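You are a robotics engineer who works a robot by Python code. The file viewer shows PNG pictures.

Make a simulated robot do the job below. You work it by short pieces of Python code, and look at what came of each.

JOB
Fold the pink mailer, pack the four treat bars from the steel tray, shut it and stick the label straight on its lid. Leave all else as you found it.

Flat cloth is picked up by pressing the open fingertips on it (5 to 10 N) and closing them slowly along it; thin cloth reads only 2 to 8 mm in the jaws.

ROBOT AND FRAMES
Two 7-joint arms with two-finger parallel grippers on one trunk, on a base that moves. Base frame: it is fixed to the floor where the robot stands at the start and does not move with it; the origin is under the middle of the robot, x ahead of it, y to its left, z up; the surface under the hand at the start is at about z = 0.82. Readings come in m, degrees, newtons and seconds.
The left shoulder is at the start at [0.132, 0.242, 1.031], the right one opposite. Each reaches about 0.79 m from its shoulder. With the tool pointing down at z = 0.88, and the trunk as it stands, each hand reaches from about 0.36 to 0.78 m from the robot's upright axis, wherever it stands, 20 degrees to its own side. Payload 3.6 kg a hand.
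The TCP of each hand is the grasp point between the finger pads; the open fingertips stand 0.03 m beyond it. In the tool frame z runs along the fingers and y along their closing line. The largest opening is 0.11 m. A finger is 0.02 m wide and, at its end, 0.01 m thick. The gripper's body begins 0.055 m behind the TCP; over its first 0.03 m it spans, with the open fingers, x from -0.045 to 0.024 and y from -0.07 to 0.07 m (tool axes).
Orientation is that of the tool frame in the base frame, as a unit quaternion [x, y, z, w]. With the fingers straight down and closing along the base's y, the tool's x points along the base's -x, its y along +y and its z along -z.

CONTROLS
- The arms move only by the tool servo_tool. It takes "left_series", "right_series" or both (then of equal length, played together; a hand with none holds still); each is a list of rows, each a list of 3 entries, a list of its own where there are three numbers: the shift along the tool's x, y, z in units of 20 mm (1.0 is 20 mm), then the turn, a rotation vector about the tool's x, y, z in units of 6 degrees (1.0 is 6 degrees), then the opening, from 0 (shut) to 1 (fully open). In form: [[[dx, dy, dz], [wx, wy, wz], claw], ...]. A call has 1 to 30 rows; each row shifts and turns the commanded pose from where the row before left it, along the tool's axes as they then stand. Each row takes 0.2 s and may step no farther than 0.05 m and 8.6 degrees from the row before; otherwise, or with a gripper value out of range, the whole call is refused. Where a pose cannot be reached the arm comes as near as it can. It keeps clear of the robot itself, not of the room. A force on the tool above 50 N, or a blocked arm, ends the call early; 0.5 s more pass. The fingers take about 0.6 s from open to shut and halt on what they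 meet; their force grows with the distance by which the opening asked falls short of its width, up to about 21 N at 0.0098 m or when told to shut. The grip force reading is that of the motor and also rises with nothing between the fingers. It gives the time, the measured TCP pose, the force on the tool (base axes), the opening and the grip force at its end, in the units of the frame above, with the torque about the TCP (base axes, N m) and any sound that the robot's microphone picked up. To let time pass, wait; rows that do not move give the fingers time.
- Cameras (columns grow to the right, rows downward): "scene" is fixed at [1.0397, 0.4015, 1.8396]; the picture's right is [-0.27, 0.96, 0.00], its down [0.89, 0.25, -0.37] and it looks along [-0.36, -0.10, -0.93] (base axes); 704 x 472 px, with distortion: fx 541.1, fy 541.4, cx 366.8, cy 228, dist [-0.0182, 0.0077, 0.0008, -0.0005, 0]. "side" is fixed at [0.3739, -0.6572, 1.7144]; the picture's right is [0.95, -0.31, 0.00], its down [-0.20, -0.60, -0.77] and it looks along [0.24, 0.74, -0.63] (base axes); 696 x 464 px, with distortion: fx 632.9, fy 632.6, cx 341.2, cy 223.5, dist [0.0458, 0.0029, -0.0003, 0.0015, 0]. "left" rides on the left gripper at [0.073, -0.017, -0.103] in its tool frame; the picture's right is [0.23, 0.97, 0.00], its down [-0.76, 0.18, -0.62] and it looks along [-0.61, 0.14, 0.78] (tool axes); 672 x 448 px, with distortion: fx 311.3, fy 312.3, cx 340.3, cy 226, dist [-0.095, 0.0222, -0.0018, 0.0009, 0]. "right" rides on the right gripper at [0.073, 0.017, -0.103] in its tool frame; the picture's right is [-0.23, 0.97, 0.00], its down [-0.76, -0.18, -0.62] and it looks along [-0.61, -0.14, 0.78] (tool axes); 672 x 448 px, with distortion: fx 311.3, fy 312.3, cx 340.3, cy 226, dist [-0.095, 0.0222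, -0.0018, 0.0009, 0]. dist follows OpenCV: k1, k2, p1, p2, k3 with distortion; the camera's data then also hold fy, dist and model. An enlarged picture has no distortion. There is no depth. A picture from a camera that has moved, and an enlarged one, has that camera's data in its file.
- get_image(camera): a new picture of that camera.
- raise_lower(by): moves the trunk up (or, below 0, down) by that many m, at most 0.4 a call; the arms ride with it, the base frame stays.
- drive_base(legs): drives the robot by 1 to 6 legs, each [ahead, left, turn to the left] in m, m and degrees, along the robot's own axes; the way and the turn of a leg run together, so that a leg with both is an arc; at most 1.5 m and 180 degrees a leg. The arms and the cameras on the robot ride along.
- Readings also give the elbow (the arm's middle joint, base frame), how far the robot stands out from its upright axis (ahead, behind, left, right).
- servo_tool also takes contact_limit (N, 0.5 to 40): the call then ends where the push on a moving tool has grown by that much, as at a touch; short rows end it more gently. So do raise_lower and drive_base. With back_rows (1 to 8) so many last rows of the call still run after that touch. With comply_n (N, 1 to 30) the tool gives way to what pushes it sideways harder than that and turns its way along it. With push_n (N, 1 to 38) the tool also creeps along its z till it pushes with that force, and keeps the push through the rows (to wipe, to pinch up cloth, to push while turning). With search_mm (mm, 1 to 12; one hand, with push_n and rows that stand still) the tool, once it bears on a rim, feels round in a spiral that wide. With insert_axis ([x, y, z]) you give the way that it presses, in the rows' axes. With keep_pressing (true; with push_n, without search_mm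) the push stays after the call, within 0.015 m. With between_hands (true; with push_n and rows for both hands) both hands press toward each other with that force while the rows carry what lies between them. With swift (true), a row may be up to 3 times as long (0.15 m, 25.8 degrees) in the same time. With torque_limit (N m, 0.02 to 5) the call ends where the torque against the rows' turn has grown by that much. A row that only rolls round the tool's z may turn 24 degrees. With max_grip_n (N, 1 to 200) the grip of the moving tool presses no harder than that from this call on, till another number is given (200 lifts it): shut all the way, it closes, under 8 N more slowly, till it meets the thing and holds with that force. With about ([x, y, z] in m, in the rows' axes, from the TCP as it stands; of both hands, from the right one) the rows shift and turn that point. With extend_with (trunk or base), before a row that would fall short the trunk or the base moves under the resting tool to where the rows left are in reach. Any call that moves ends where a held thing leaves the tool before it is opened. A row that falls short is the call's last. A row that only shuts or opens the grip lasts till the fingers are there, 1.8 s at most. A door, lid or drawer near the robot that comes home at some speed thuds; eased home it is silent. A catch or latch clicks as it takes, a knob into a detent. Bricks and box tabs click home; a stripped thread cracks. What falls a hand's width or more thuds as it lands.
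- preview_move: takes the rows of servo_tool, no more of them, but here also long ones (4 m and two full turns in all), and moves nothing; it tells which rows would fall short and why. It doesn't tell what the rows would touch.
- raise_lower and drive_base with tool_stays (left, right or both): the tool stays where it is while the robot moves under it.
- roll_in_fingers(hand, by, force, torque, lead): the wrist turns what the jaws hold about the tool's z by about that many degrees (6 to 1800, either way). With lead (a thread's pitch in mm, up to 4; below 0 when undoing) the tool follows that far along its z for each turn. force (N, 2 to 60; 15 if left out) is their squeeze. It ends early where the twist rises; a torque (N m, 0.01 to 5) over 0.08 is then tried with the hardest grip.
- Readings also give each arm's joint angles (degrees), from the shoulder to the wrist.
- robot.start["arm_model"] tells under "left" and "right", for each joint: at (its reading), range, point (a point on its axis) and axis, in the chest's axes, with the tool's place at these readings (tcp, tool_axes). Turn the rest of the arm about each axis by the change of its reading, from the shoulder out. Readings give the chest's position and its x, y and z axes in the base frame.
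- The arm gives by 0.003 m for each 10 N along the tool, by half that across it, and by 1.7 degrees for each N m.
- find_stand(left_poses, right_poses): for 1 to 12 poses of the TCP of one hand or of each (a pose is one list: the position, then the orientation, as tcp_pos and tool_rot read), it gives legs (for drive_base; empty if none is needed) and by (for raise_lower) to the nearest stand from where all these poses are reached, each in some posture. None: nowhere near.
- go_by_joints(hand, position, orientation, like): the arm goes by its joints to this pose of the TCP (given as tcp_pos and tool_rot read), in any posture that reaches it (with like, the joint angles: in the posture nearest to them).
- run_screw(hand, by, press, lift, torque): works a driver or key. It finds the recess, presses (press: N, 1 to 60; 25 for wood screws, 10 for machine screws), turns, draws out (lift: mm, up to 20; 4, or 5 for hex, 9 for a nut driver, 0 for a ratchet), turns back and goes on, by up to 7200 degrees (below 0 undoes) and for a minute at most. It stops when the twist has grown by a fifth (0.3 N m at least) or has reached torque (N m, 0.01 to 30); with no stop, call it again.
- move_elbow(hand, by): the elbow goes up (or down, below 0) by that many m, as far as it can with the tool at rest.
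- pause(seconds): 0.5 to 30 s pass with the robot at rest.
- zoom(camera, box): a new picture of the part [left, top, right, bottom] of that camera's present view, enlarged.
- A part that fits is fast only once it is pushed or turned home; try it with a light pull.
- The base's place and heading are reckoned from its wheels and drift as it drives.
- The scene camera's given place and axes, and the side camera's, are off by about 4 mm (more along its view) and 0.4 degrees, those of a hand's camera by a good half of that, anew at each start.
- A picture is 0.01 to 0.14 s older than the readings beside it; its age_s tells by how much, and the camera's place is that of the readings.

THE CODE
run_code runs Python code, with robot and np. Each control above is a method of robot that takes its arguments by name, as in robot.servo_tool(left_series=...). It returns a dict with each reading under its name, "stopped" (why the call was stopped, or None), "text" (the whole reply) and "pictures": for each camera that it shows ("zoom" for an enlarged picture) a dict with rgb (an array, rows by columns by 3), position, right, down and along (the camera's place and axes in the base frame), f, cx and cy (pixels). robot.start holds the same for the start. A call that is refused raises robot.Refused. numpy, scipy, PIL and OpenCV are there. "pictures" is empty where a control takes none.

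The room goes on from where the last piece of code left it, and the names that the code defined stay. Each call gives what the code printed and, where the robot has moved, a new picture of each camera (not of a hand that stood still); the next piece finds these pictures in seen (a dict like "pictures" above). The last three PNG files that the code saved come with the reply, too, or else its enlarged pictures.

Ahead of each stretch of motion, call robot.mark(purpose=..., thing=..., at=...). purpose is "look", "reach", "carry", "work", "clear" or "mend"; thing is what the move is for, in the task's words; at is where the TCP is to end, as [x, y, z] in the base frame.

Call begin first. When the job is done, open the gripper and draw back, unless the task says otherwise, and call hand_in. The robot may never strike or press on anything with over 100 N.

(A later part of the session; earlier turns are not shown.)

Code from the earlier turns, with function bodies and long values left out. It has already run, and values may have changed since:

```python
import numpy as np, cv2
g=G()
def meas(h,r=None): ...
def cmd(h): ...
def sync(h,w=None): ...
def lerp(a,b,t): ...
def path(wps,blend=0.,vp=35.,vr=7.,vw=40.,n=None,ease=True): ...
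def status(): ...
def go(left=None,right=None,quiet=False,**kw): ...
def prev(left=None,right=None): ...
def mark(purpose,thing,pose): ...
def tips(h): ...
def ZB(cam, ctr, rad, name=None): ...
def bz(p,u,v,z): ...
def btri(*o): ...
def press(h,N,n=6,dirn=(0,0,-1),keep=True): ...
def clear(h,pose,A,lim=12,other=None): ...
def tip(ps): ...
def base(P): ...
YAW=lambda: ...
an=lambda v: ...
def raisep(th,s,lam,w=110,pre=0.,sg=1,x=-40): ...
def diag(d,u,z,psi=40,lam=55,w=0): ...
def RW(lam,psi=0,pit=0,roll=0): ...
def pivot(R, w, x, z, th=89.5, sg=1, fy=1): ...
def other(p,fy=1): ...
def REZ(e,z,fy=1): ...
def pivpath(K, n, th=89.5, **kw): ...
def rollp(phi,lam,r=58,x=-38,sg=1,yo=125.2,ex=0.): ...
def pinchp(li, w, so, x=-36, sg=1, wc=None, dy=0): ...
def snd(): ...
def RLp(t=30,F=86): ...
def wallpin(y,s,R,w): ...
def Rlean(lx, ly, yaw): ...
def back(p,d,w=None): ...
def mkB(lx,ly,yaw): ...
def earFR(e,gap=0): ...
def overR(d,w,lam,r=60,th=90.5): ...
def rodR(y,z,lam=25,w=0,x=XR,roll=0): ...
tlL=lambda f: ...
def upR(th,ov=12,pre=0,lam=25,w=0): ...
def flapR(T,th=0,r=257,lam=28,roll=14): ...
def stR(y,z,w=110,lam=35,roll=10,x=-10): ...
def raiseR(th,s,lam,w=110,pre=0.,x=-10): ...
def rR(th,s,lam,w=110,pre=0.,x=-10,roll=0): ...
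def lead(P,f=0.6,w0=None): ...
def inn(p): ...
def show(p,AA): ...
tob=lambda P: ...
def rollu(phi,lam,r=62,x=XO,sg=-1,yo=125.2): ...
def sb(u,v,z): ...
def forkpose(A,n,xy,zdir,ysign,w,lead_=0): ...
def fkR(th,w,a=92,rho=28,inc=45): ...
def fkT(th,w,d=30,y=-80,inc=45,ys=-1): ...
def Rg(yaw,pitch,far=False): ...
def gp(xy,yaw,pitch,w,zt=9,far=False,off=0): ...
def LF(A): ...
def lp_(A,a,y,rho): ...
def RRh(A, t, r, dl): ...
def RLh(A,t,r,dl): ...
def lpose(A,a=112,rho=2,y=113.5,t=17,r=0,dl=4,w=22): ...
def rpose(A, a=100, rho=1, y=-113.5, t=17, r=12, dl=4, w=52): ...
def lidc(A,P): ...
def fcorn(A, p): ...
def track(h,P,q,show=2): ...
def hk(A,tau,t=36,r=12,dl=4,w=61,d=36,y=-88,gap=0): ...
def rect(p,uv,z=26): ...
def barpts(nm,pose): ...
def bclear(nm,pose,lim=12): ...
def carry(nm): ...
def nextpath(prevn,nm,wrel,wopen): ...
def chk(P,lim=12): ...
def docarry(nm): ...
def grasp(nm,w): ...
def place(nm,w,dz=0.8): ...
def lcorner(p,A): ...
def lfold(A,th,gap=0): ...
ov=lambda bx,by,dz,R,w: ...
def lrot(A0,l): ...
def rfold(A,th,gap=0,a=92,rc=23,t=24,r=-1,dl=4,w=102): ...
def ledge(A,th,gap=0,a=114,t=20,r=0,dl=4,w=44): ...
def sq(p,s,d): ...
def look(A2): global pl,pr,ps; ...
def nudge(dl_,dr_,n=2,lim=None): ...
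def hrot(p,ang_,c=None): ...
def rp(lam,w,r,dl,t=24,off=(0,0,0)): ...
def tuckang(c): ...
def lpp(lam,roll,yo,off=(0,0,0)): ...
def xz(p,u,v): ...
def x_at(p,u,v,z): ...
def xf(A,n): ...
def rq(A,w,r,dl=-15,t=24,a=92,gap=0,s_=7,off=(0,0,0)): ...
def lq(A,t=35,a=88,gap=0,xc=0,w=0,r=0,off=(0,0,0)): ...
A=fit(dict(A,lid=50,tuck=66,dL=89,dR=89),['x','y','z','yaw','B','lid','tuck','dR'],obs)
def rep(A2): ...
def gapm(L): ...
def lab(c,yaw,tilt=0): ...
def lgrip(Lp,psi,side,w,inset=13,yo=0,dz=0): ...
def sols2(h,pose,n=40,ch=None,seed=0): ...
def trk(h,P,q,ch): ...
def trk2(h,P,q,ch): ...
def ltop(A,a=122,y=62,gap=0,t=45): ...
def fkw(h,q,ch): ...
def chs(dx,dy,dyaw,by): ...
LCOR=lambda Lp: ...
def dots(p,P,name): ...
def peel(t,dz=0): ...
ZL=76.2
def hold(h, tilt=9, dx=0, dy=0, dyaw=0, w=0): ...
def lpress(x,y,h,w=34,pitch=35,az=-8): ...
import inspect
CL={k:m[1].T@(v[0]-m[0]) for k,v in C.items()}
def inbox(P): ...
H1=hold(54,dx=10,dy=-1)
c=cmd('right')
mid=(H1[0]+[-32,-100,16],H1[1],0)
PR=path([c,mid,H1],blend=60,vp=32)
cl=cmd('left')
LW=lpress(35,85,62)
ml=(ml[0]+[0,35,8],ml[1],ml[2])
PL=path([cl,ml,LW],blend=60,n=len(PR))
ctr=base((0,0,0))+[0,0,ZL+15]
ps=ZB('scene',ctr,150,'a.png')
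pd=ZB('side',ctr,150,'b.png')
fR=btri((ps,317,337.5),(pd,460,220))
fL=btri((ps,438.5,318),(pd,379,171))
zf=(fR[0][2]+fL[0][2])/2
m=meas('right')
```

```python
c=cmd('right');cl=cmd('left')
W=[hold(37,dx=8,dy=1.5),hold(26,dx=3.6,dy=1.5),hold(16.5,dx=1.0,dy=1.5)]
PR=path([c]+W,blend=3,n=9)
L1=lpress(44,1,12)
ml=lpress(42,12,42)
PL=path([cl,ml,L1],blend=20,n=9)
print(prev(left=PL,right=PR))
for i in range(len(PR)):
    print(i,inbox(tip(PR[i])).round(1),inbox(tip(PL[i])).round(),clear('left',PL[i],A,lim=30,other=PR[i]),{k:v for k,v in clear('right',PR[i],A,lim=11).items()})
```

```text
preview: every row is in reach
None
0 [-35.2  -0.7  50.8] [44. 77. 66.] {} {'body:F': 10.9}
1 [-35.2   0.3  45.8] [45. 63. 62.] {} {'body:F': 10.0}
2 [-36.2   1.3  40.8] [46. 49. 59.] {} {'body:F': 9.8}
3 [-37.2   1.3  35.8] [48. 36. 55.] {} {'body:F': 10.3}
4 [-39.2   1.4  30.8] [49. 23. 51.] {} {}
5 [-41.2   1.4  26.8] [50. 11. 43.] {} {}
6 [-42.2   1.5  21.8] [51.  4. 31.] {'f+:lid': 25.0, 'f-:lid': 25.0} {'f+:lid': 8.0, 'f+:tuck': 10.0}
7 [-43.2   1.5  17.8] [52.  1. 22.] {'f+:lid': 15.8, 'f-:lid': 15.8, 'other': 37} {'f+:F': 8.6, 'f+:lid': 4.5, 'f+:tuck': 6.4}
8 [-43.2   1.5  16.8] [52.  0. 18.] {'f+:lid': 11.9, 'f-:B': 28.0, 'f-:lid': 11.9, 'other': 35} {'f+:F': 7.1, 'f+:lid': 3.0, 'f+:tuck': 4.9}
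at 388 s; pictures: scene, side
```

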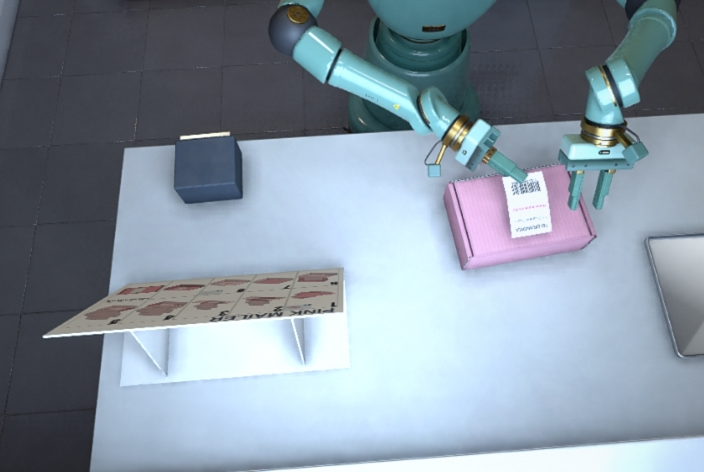

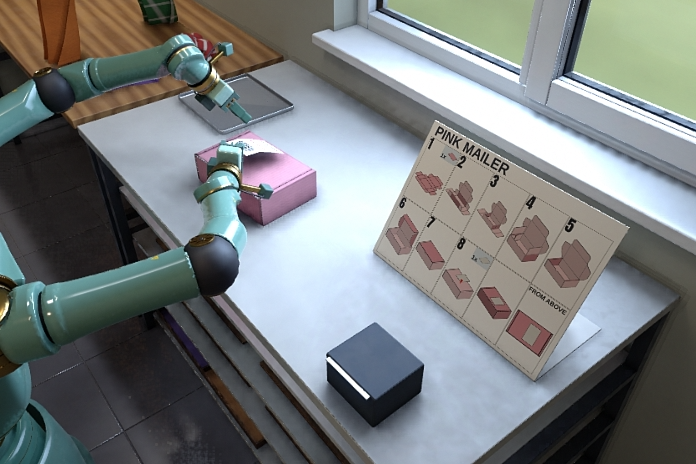

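```python
mark('carry','label',W[-1])
r=go(left=PL,right=PR)
ps=ZB('scene',ctr,150,'a.png');pd=ZB('side',ctr,150,'b.png')
print(inbox(tips('right')).round(1));print(inbox(tips('left')).round(1))
```

```text
left tcp [ 57.3  26.7 118.2] err [-0.9  0.2 -0.3] rot err [-0.2 -0.1 -0.2] F,T [ 0.2  0.  -0.6] [ 0.   -0.02  0.  ] w 0.0339 0.1 q [111.2, 9.3, -80.9, 51.6, -141.8, 86.1, 17.3] elb [-263.  229.  229.]
right tcp [-40.7   4.2  96.2] err [1.4 0.7 0. ] rot err [ 0.2 -0.1 -0.4] F,T [ 0.   1.  -0.3] [ 0.01 -0.    0.04] w 0.0007 21.1 q [108.0, 21.2, -106.4, 89.4, -19.1, -25.2, 41.7] elb [-330. -357.  200.]
t 390.1 stopped None chest [-618.   -2.  215.] ["left joints allow a turn about the tool's z of: [200.0, -160.0]", "right joints allow a turn about the tool's z of: [280.0, -270.0]"]
[[-35.6  -5.4  15.2]
 [-35.5  -5.4  15.9]
 [-48.7   9.5  17.3]
 [-48.6   9.5  18. ]]
[[ 56.9 -18.   23.2]
 [ 61.7  15.5  23.2]
 [ 40.7 -15.7  11.8]
 [ 45.5  17.8  11.7]]
at 390 s; pictures: scene, right, left, side, a.png, b.png
```

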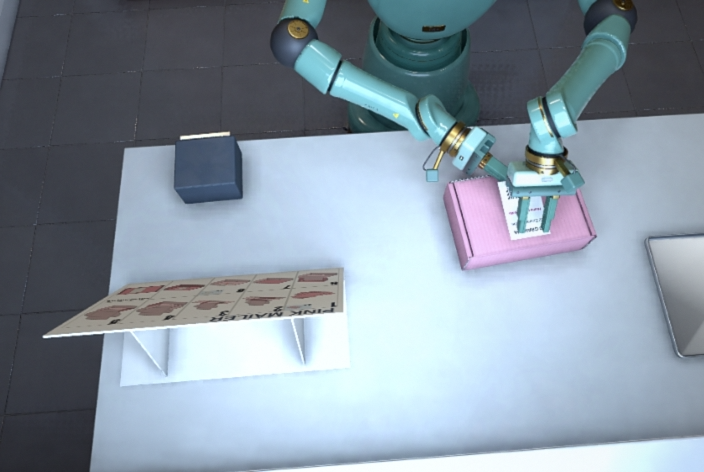

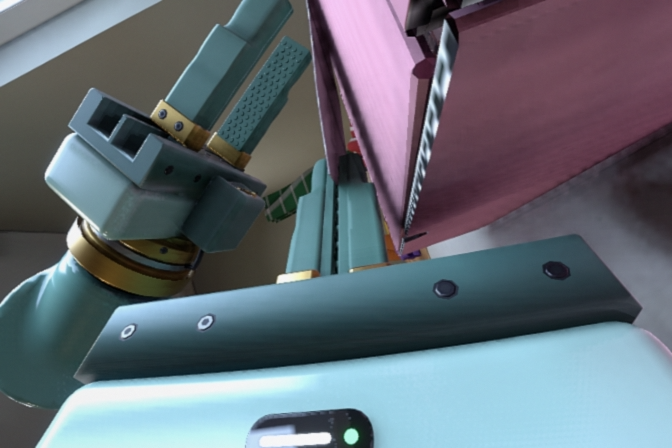

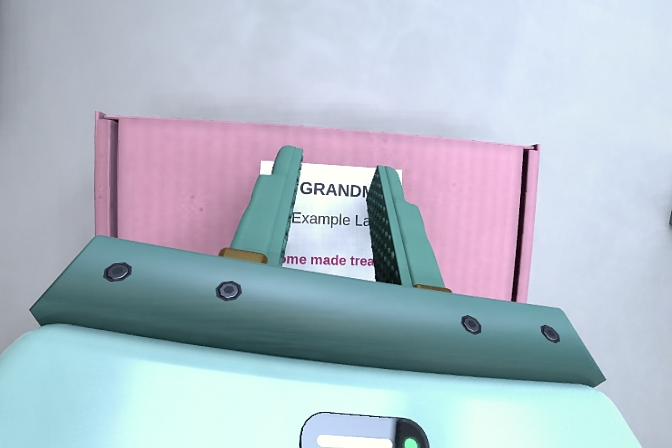

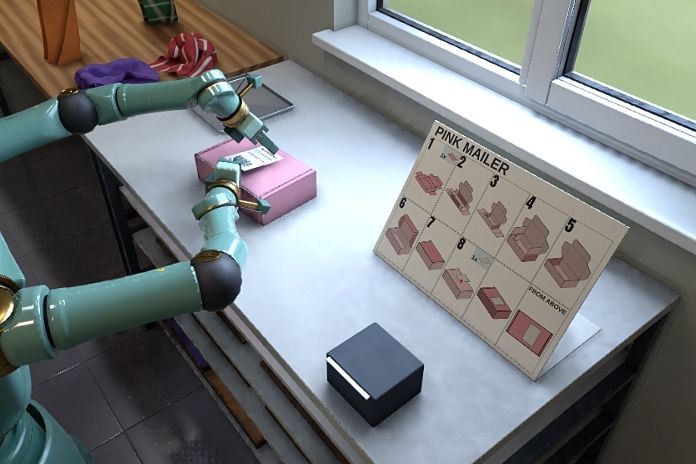

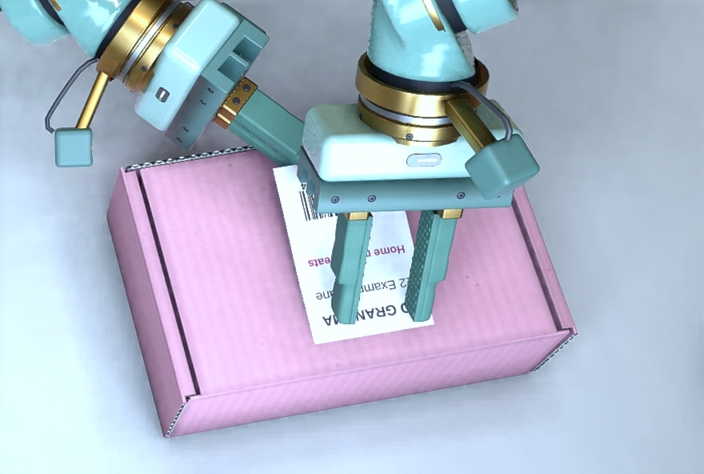

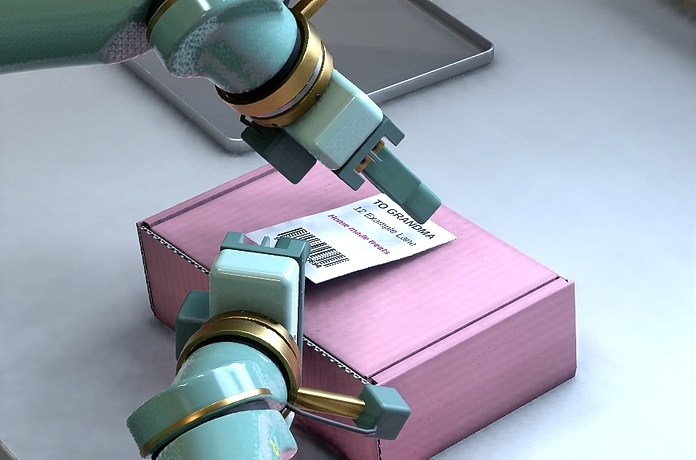

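```python
for k,uv,z in(('farR',(314,344),ZL),('farL',(434,324.5),ZL),('nearR',(273,168.5),ZL+18.5)):
    print(k,inbox(bz(ps,*uv,z)).round(1))
print(inbox(btri((ps,314,344),(pd,457.5,237))[0]).round(1))
pl=seen['left']
for k,uv in(('farL',(260.5,160.5)),('farR',(402,170)),('BLin',(119,118)),('BRin',(524,148))):
    print('left cam',k,inbox(bz(pl,*uv,ZL)).round(1))
```

```text
farR [ 58.3 -37.    0. ]
farL [59.2 39.2  0. ]
nearR [-54.  -36.1  18.5]
[ 58.5 -37.2   1.8]
left cam farL [58.9 40.9  0. ]
left cam farR [ 58.6 -36.2   0. ]
left cam BLin [ 77.  114.3   0. ]
left cam BRin [  77.2 -112.6    0. ]
at 390 s; pictures: none, as the robot has not moved
```

```python
L2=lpress(43,1,2.5)
mark('work','label',lpress(43,1,0))
go(left=path([cmd('left'),L2],n=2,ease=False))
r=press('left',6,n=7)
print(inbox(tips('left')).round(1))
ps=ZB('scene',ctr,150,'a.png');pd=ZB('side',ctr,110,'b.png')
```

```text
left tcp [ 56.1  26.6 108.6] err [-1.1  0.  -0.4] rot err [-0.2 -0.1 -0.2] F,T [-0.4  0.3  0.7] [-0.02 -0.    0.  ] w 0.0339 0.1 q [110.3, 9.7, -81.1, 52.7, -142.3, 85.6, 18.4] elb [-264.  232.  225.]
right tcp [-40.7   4.4  96.1] err [ 1.4  1.  -0.1] rot err [ 0.2 -0.1 -0.4] F,T [-0.5  0.2 -0.9] [-0.02 -0.   -0.02] w 0.0007 21.4 q [108.0, 21.2, -106.4, 89.4, -19.0, -25.2, 41.7] elb [-330. -357.  200.]
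t 390.7 stopped None chest [-618.   -2.  215.] ["left joints allow a turn about the tool's z of: [200.0, -160.0]"]
left tcp [ 55.9  25.9 106.9] err [-1.3 -0.6 -2.1] rot err [-0.1 -0.2 -0.1] F,T [-1.9  0.9  5.8] [ 0.09 -0.03  0.07] w 0.0339 0.1 q [110.0, 9.8, -81.3, 53.1, -142.5, 85.4, 18.9] elb [-264.  235.  221.]
right tcp [-40.6   4.   96.4] err [1.4 0.5 0.2] rot err [ 0.  -0.1 -0.1] F,T [ 2.5 -0.5 -0.4] [ 0.    0.03 -0.1 ] w 0.0007 21.1 q [108.0, 21.3, -106.4, 89.1, -19.4, -24.6, 41.7] elb [-330. -357.  200.]
t 392.3 stopped None chest [-618.   -2.  215.] ["left joints allow a turn about the tool's z of: [200.0, -160.0]"]
[[ 55.6 -18.8  12. ]
 [ 60.4  14.8  11.9]
 [ 39.4 -16.5   0.4]
 [ 44.2  17.1   0.4]]
at 392 s; pictures: scene, left, side, a.png, b.png
```

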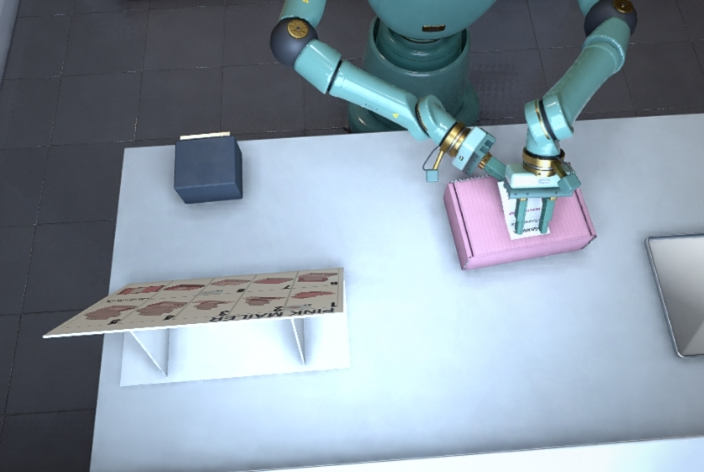

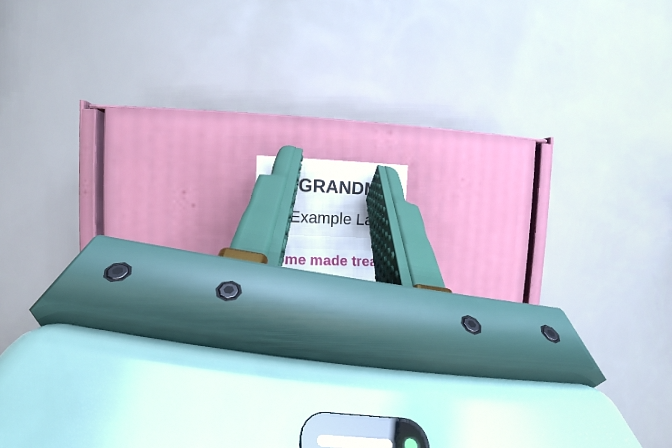

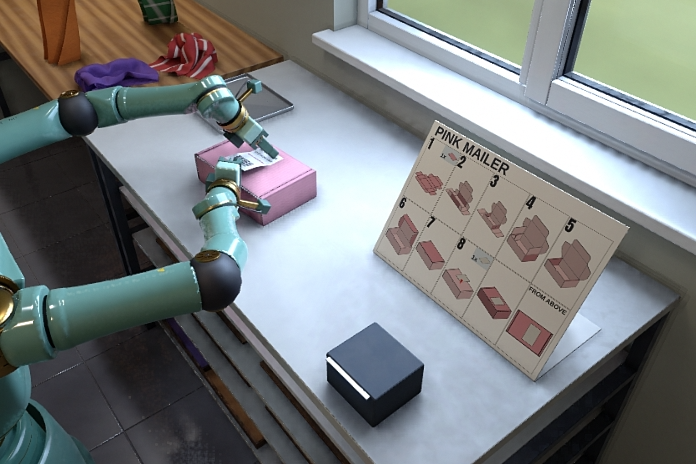

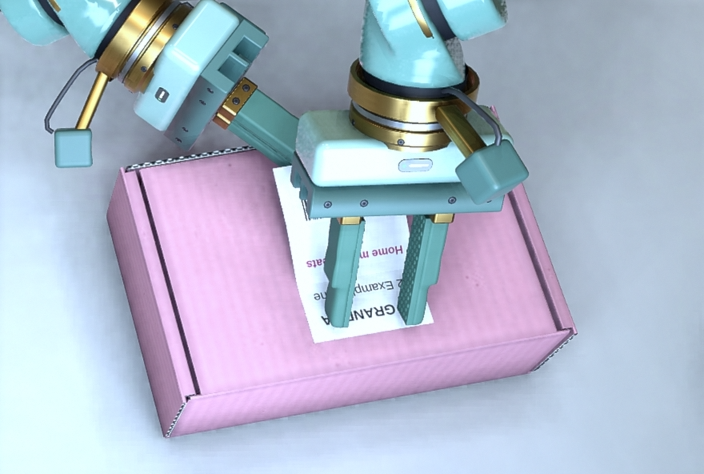

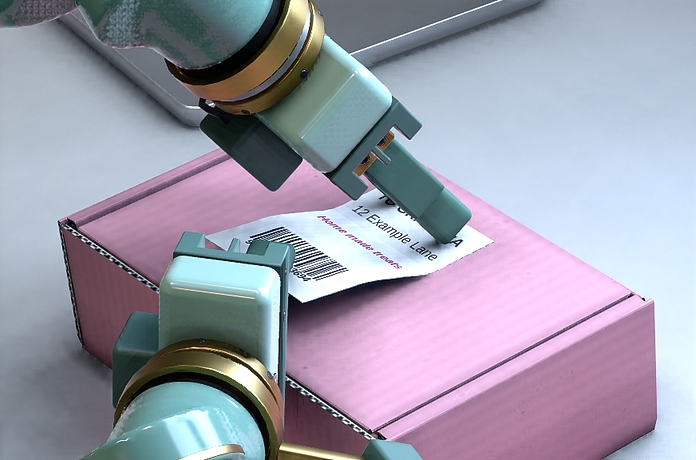

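```python
c=cmd('right')
a=(c[0]+[0,0,3],c[1],6.5)
b=back(a,32,6.5);b2=back(a,72,9)
e=back(a,150,110);e=(e[0]+[0,-25,25],e[1],110)
PR=[(c[0]+[0,0,1.5],c[1],6.5),a,a]+path([a,b,b2,e],blend=10,vp=22,vw=25)
print(len(PR),e[0]);print(prev(right=PR))
ml=meas('left')
for i,p in enumerate(PR): print(i,inbox(tip(p)).round(1),round(p[2]),clear('right',p,A,lim=8,other=cmd('left')))
```

```text
13 [-149.8254 -124.4006  141.6256]
preview: every row is in reach
None
0 [-43.2   1.5  17.8] 6 {'f+:F': 5.3, 'f+:lid': 1.3, 'f+:tuck': 3.1, 'other': 21}
1 [-43.2   1.5  19.8] 6 {'f+:F': 6.8, 'f+:lid': 2.8, 'f+:tuck': 4.6, 'other': 19}
2 [-43.2   1.5  19.8] 6 {'f+:F': 6.8, 'f+:lid': 2.8, 'f+:tuck': 4.6, 'other': 19}
3 [-52.4  -6.3  20.8] 6 {'f+:F': 6.8, 'f+:lid': 4.1, 'f+:tuck': 4.6, 'other': 21}
4 [-66.7 -20.   22.8] 7 {'f+:lid': 7.9, 'other': 34}
5 [-82.  -33.6  25.8] 8 {}
6 [-96.3 -47.3  28.8] 12 {}
7 [-108.6  -62.1   34.8] 30 {}
8 [-120.   -77.8   41.8] 50 {}
9 [-131.4  -93.5   48.8] 70 {}
10 [-142.7 -108.3   54.8] 90 {}
11 [-150.9 -119.1   59.8] 104 {}
12 [-154.1 -124.    61.8] 110 {}
at 392 s; pictures: scene, side
```

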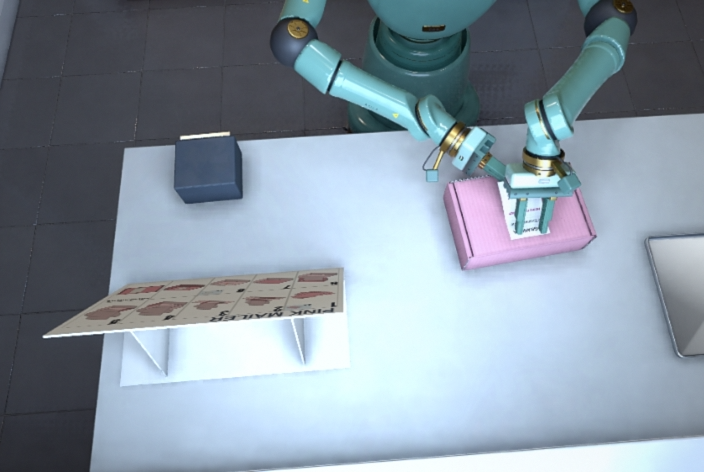

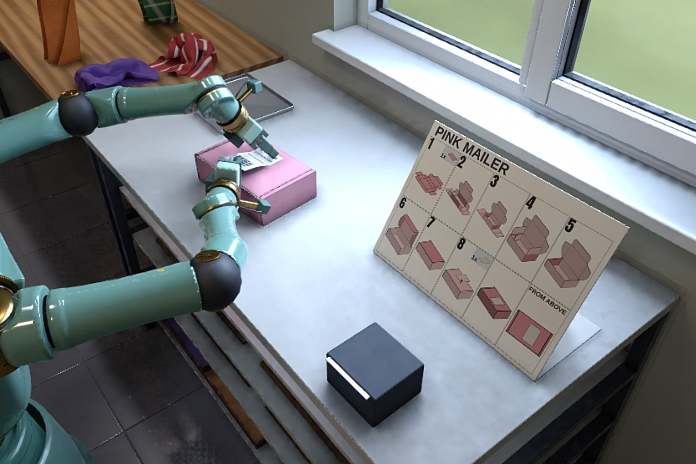

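```python
c=cmd('right')
a0=(c[0],c[1],5.0)
a=(back(c,6)[0]+[0,0,1.8],c[1],5.0)
b=(back(c,22)[0]+[0,0,2.5],c[1],5.0);b1=(back(c,42)[0]+[0,0,2.5],c[1],5.0);b2=(back(c,62)[0]+[0,0,2.5],c[1],5.0)
mark('clear','label',b2)
r=go(right=[a0,a,b,b1,b2])
ps=ZB('scene',ctr,150,'a.png');pd=ZB('side',ctr,110,'b.png')
```

```text
left tcp [ 55.5  26.6 105.5] err [-1.7  0.1 -3.5] rot err [-0.1 -0.1 -0.1] F,T [0.3 0.4 5.4] [ 0.06 -0.03  0.02] w 0.0339 0.3 q [109.7, 9.8, -81.3, 53.0, -142.6, 85.1, 18.9] elb [-264.  235.  223.]
right tcp [-85.7 -40.1 106.6] err [ 0.8 -1.   0.7] rot err [ 0.  -0.1 -0.1] F,T [-0.   0.4  0.4] [ 0.02 -0.02 -0.02] w 0.0047 0.0 q [111.5, 31.8, -109.5, 104.4, -17.3, -29.6, 41.8] elb [-356. -410.  219.]
t 394.4 stopped None chest [-619.   -3.  217.] ["right joints allow a turn about the tool's z of: [270.0, -270.0]"]
at 394 s; pictures: scene, right, side, a.png, b.png
```

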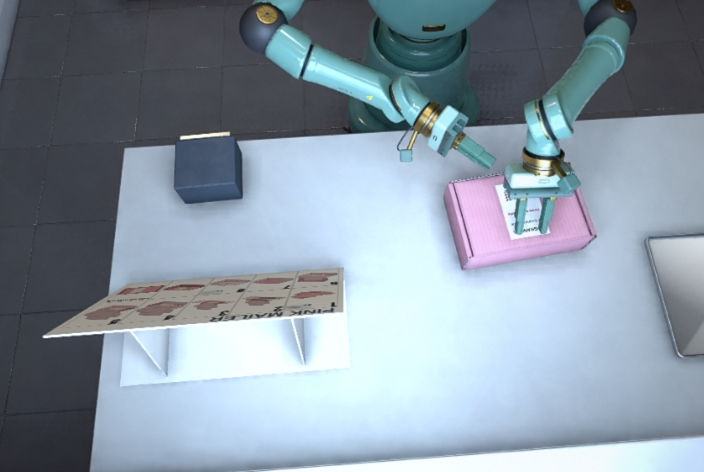

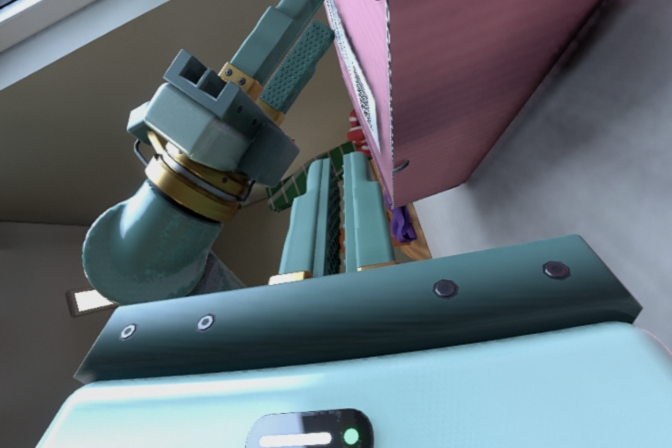

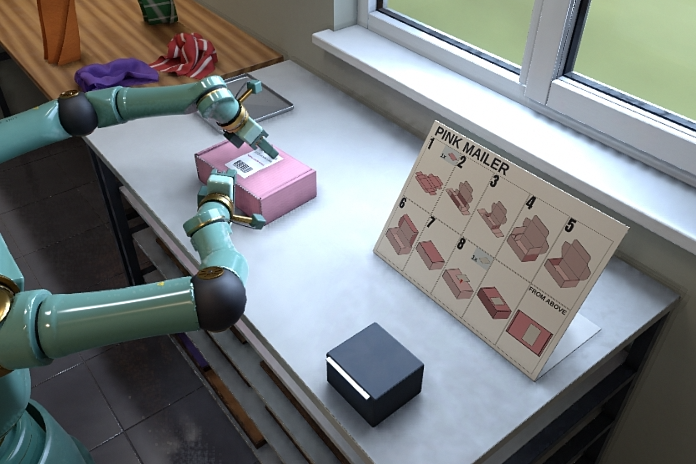

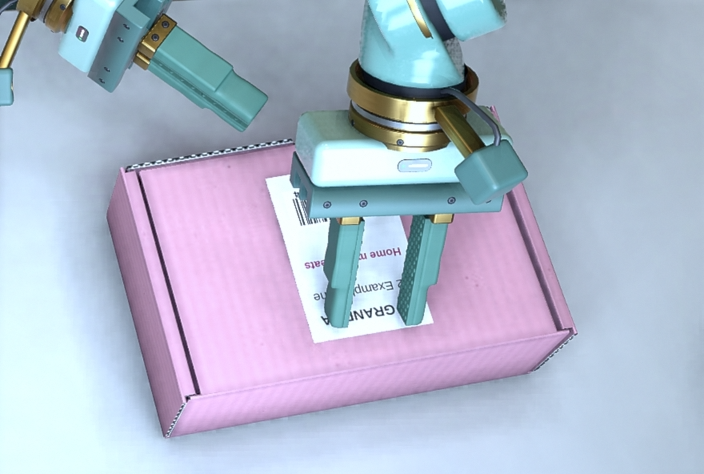

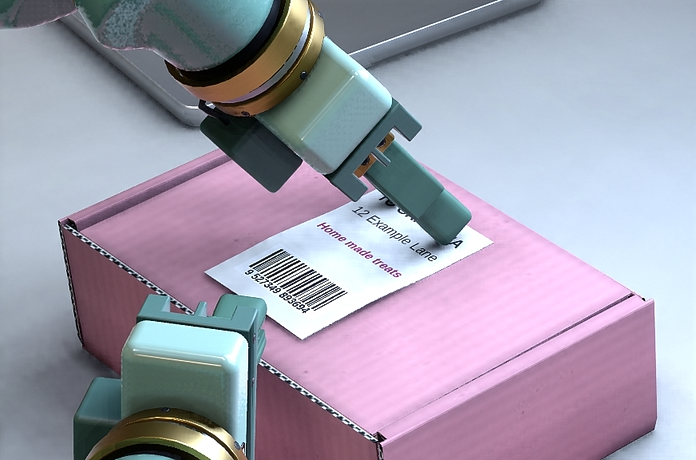

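```python
sync('left',34)
cl=cmd('left');print(inbox(tip(cl)))
T=lpress(0,1,1.5)
PL=path([cl,(cl[0]+[-3,0,9],cl[1],34),lpress(5,1,9),T],blend=5,n=7)
c=cmd('right')
e=back(c,90,110);e=(e[0]+[0,-25,25],e[1],110)
PR=path([c,back(c,18,7),e],blend=10,n=7)
ok=prev(left=PL,right=PR)
print([clear('right',p,A,lim=8,other=q) for p,q in zip(PR,PL)])
mark('work','label',lpress(0,1,0))
go(left=PL,right=PR)
r=press('left',5,n=8)
print(inbox(tips('left')).round(1));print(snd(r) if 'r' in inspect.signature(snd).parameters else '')
ps=ZB('scene',ctr,150,'a.png');pd=ZB('side',ctr,110,'b.png')
```

```text
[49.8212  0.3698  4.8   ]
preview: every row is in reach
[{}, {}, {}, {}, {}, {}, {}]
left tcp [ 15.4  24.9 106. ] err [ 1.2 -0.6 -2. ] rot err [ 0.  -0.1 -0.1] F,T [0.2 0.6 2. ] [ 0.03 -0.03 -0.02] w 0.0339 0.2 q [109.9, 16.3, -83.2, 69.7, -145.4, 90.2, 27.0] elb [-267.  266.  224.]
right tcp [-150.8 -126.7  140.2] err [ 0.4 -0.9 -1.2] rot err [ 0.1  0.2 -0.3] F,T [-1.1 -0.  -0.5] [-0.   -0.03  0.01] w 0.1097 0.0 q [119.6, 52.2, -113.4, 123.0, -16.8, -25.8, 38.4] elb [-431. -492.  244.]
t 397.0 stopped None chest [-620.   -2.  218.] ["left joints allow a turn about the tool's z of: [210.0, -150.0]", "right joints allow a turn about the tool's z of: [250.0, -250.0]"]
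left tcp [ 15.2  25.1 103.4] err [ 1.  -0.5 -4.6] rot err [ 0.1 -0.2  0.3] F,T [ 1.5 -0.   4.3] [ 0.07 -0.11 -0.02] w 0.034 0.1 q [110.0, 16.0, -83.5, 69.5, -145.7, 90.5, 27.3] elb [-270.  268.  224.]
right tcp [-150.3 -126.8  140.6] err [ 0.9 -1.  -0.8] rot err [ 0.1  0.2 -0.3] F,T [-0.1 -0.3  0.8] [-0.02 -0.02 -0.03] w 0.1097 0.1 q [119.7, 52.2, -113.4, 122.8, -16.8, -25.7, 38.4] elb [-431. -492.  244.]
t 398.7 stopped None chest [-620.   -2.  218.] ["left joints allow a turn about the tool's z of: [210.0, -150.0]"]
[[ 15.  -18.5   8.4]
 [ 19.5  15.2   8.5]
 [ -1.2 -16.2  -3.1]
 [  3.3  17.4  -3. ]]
at 399 s; pictures: scene, right, left, side, a.png, b.png
```

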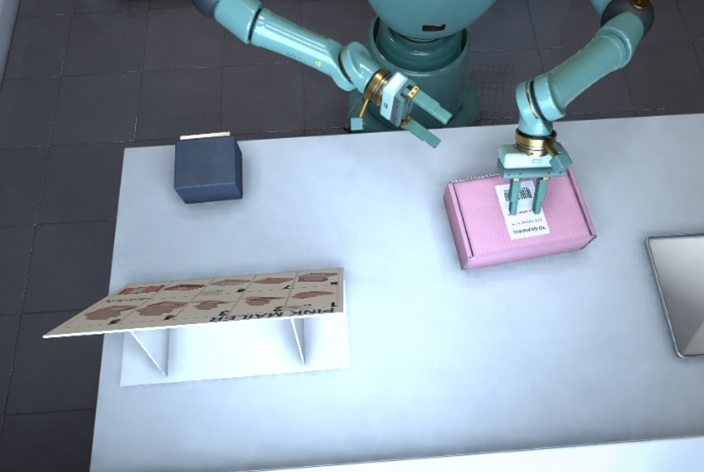

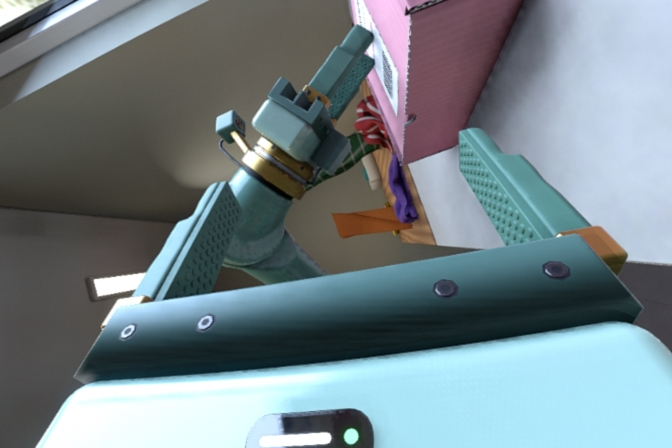

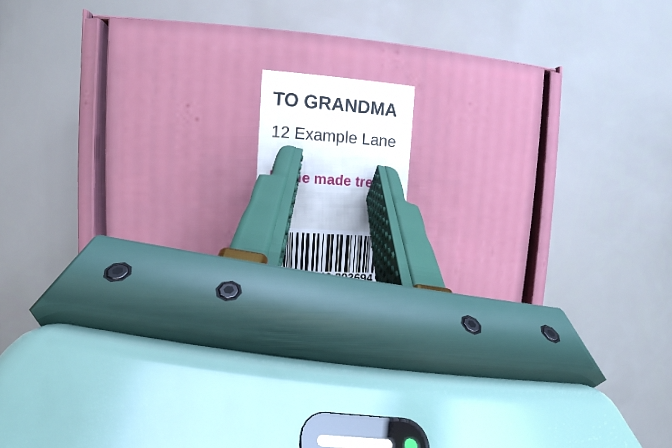

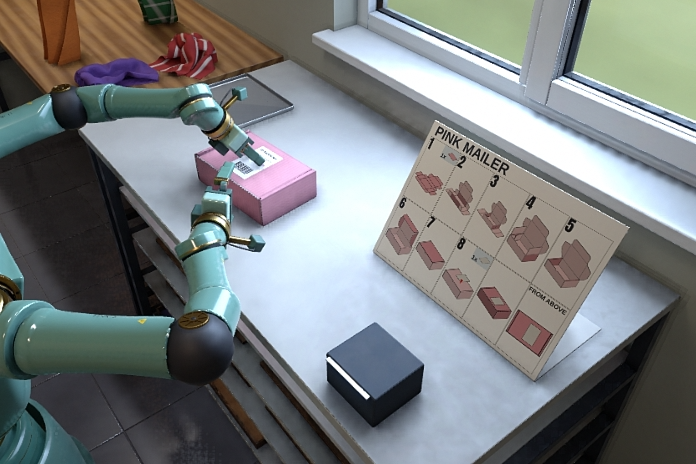

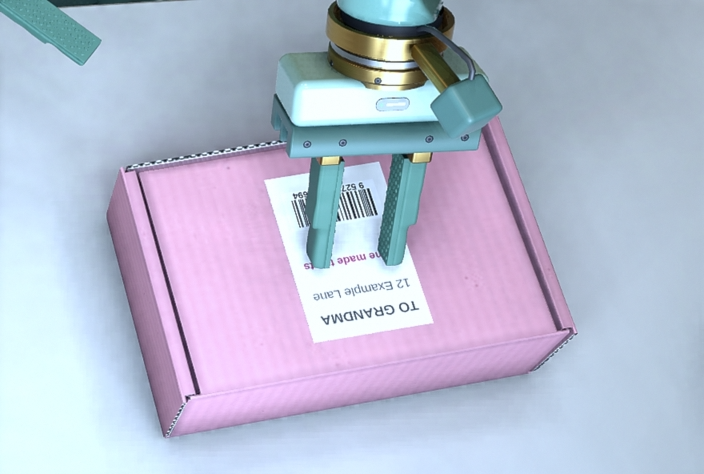

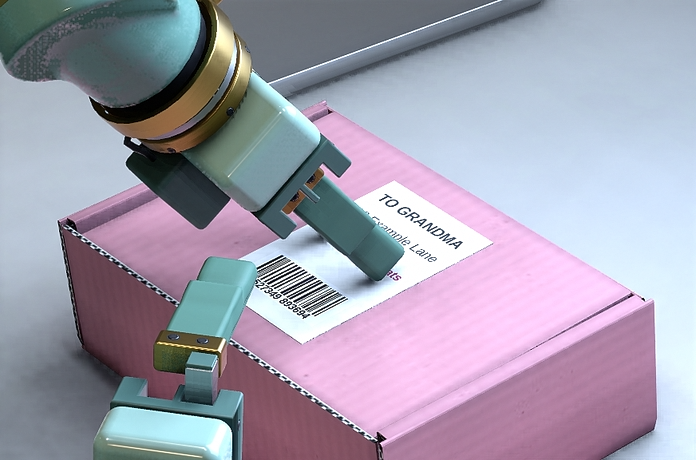

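```python
r=robot.pause(seconds=0.5) if False else None
sync('left',34)
cl=cmd('left')
T=lpress(-39,1,-1.5)
PL=path([cl,(cl[0]+[-3,0,10],cl[1],34),lpress(-34,1,7),T],blend=5,n=6)
prev(left=PL)
print([clear('left',p,A,lim=8,other=cmd('right')) for p in PL])
mark('work','label',lpress(-39,1,-5))
go(left=PL)
print(inbox(tips('left')).round(1))
r=press('left',5.5,n=9)
print(inbox(tips('left')).round(1));print(r['text'][-600:])
ps=ZB('scene',ctr,150,'a.png');pd=ZB('side',ctr,110,'b.png')
```

```text
preview: every row is in reach
[{'f+:lid': 2.5, 'f-:lid': 2.7}, {'f+:lid': 6.8, 'f-:lid': 6.9}, {'f+:lid': 6.8, 'f-:lid': 6.9}, {'f+:lid': 6.4, 'f-:lid': 6.4}, {'f+:lid': 1.2, 'f-:lid': 1.2}, {'f+:lid': -1.4, 'f-:lid': -1.4}]
left tcp [-23.7  24.5 104.2] err [ 1.1 -0.2 -0.8] rot err [ 0.   0.1 -0.3] F,T [-0.  -0.3 -0.9] [ 0.01 -0.02 -0.02] w 0.0339 0.1 q [110.6, 20.5, -84.7, 82.3, -147.5, 94.7, 33.0] elb [-271.  291.  225.]
right tcp [-149.1 -126.1  141.2] err [ 2.1 -0.3 -0.2] rot err [ 0.1  0.2 -0.3] F,T [-0.5  0.4 -0.3] [0.03 0.03 0.  ] w 0.1097 0.1 q [119.7, 52.2, -113.4, 122.8, -16.8, -25.7, 38.4] elb [-431. -492.  244.]
t 400.2 stopped None chest [-620.   -2.  218.] ["left joints allow a turn about the tool's z of: [220.0, -150.0]"]
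[[-24.2 -18.4   9.1]
 [-19.3  15.2   9.1]
 [-40.4 -16.   -2.3]
 [-35.6  17.5  -2.3]]
left tcp [-24.7  26.6 103.7] err [ 0.1  1.9 -1.3] rot err [ 0.1 -0.1 -0.2] F,T [1.7 0.8 5.7] [ 0.05 -0.11  0.01] w 0.034 0.8 q [110.5, 20.5, -84.7, 82.5, -147.8, 94.6, 33.3] elb [-271.  291.  225.]
right tcp [-149.4 -126.1  141.4] err [ 1.9 -0.4  0. ] rot err [ 0.1  0.2 -0.3] F,T [-0.1 -0.6 -0.6] [-0.02 -0.04  0.  ] w 0.1097 0.0 q [119.7, 52.2, -113.4, 122.8, -16.8, -25.7, 38.4] elb [-431. -492.  244.]
t 402.2 stopped None chest [-620.   -2.  218.] ["left joints allow a turn about the tool's z of: [220.0, -150.0]"]
[[-25.1 -16.3   8.7]
 [-20.2  17.4   8.7]
 [-41.3 -13.9  -2.8]
 [-36.4  19.7  -2.8]]
0.658]
right_force: [0.2, -0.6, -0.6]
right_mean force: [-0.06, -0.01, -0.13]
right_ft_torque: [0.0, -0.04, 0.0]
right_gripper_width: 0.1097
right_finger_force: 0.0
right_joint angles: [119.7, 52.2, -113.4, 122.8, -16.8, -25.7, 38.4]
right_elbow: [0.3605, -0.0816, 1.064]
left joints allow a turn about the tool's z of: [220.0, -150.0]
trunk travel left (down, up): [-0.151, 0.612]
robot x, y, heading: [-0.119, 0.2494, 19.4]
stands out: [0.728, 0.318, 0.391, 0.542]
chest position: [-0.0149, 0.2858, 1.0377]
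chest axes: [[0.8966, 0.3145, -0.3117], [-0.331, 0.9436, 0.0001], [0.2942, 0.1031, 0.9502]]
at 402 s; pictures: scene, left, side, a.png, b.png
```

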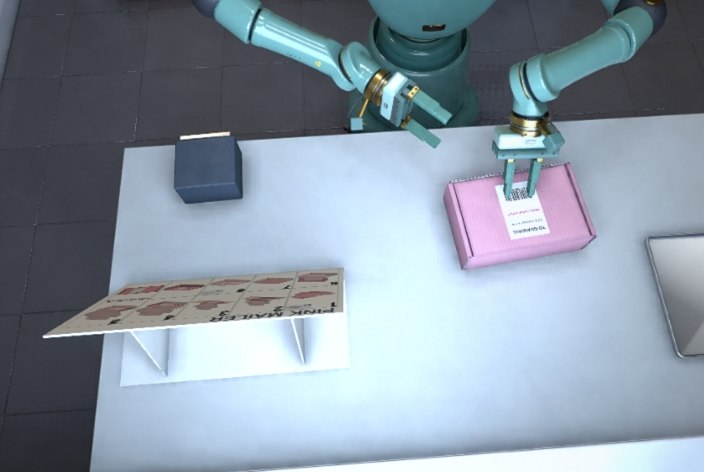

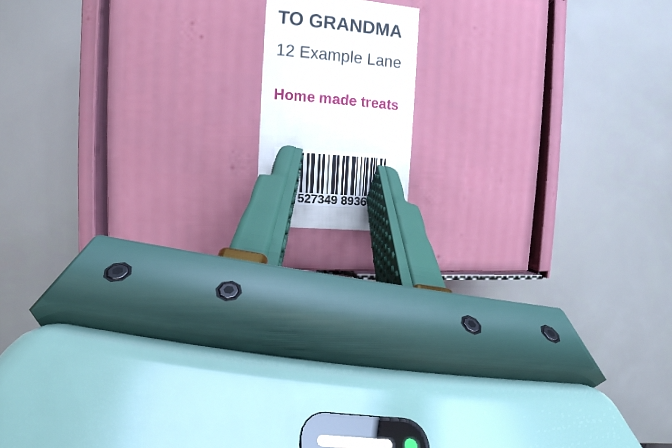

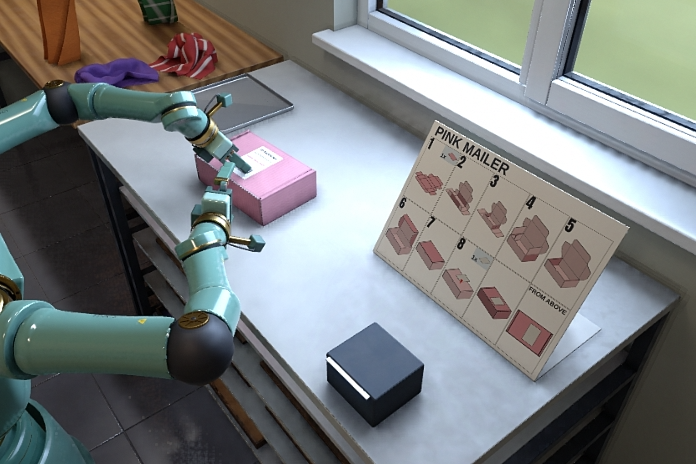

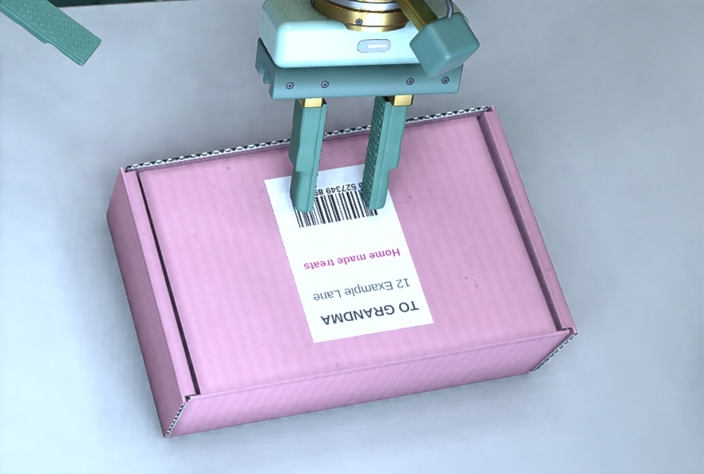

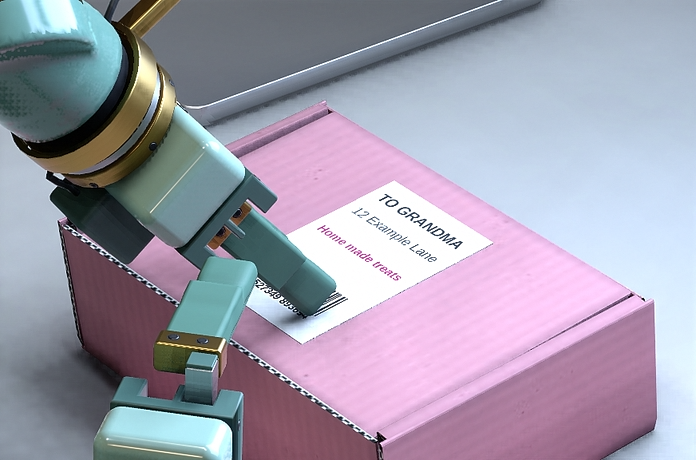

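```python
ps0=ZB('scene',ctr,130,'a.png')
p,R,w=meas('left')[0],meas('left')[1],34
d=R.T@(YAW()@np.array([-2.5,0,0]))/20
rows=[[[0,0,0],[0,0,0],w/110]]*3+[[[float(x) for x in d],[0,0,0],w/110]]*4
mark('work','label',lpress(-49,1,-3))
r=robot.servo_tool(left_series=rows,push_n=1.8,insert_axis=[float(x) for x in R.T@np.array([0,0,-1.])])
g.last=r;status()
print(inbox(tips('left')).round(1))
ps=ZB('scene',ctr,130,'b.png');pd=ZB('side',ctr,110,'c.png')
```

```text
left tcp [-33.1  25.9 103.3] err [-8.4  1.3 -1.7] rot err [ 0.1  0.1 -0.4] F,T [ 1.5 -0.9  3.1] [ 0.05 -0.1  -0.01] w 0.0339 0.1 q [110.8, 21.4, -85.0, 85.2, -148.0, 95.7, 34.5] elb [-272.  296.  229.]
right tcp [-149.2 -126.2  141.3] err [ 2.1 -0.4 -0.1] rot err [ 0.1  0.2 -0.3] F,T [ 0.  -0.9 -1.1] [0.02 0.02 0.01] w 0.1097 0.1 q [119.7, 52.2, -113.4, 122.8, -16.8, -25.7, 38.4] elb [-431. -492.  244.]
t 404.0 stopped None chest [-620.   -2.  218.] ["left joints allow a turn about the tool's z of: [230.0, -150.0]"]
[[-33.6 -16.7   8.2]
 [-28.7  16.8   8.2]
 [-49.9 -14.3  -3.2]
 [-45.   19.2  -3.2]]
at 404 s; pictures: scene, left, side, a.png, b.png, c.png
```

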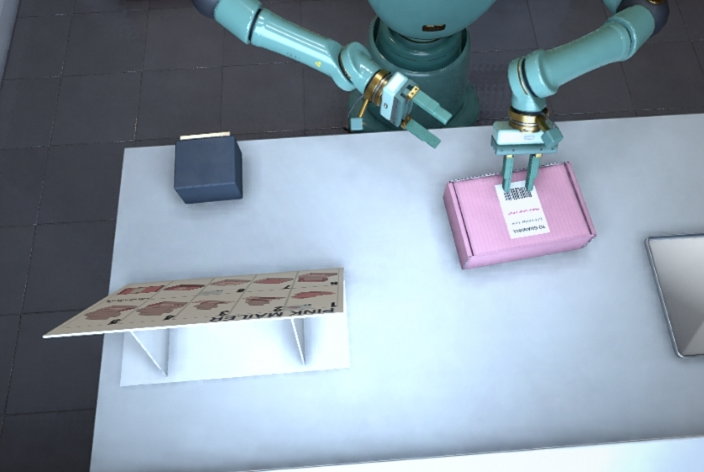

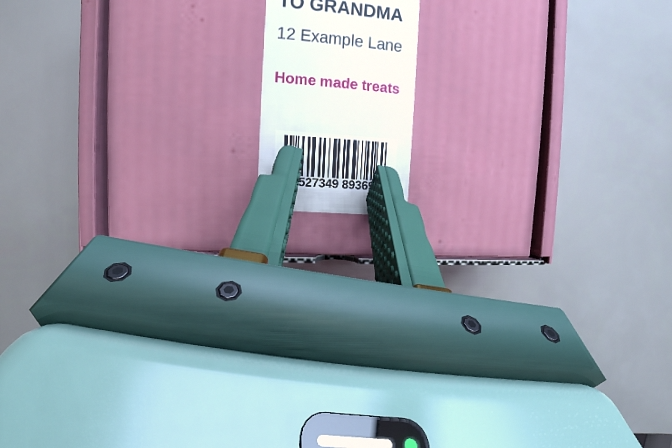

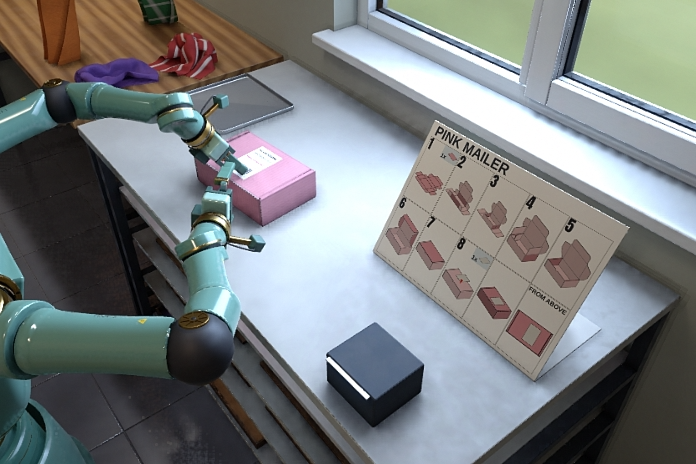

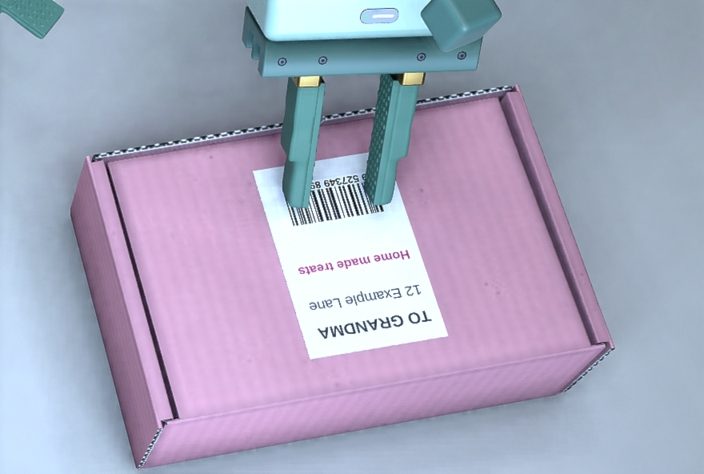

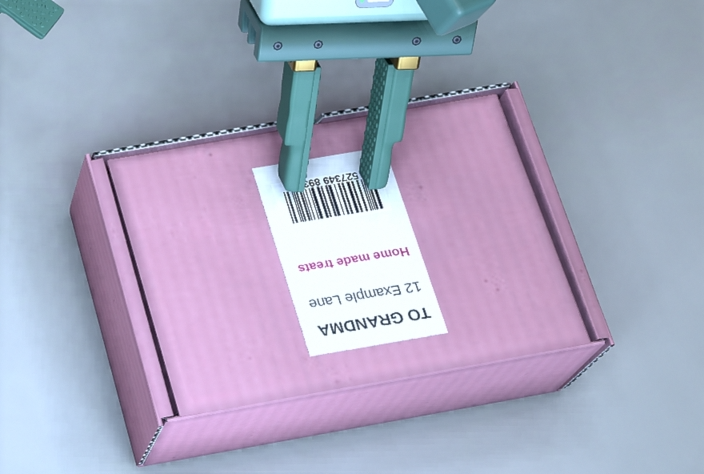

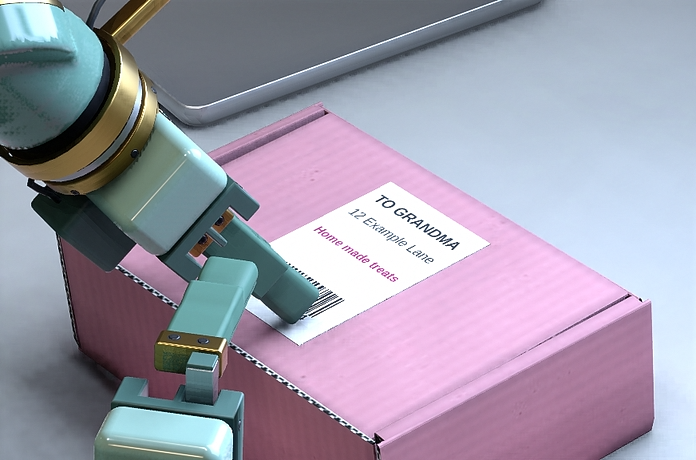

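```python
sync('left',34)
cl=cmd('left')
e=(cl[0]+[-135,120,95],cl[1],110)
PL=path([cl,(cl[0]+[-5,0,22],cl[1],36),e],blend=15,vp=26,vw=20)
prev(left=PL)
print(len(PL),[clear('left',p,A,lim=8,other=cmd('right')) for p in PL])
mark('clear','pink mailer',e)
r=go(left=PL)
r=robot.pause(seconds=2)
ps=ZB('scene',ctr,130,'a.png');pd=ZB('side',ctr,130,'b.png')
```

```text
Traceback (most recent call last):
  File "code285", line 6, in <module>
    prev(left=PL)
    ~~~~^^^^^^^^^
TypeError: 'list' object is not callable
at 404 s; pictures: none, as the robot has not moved
```

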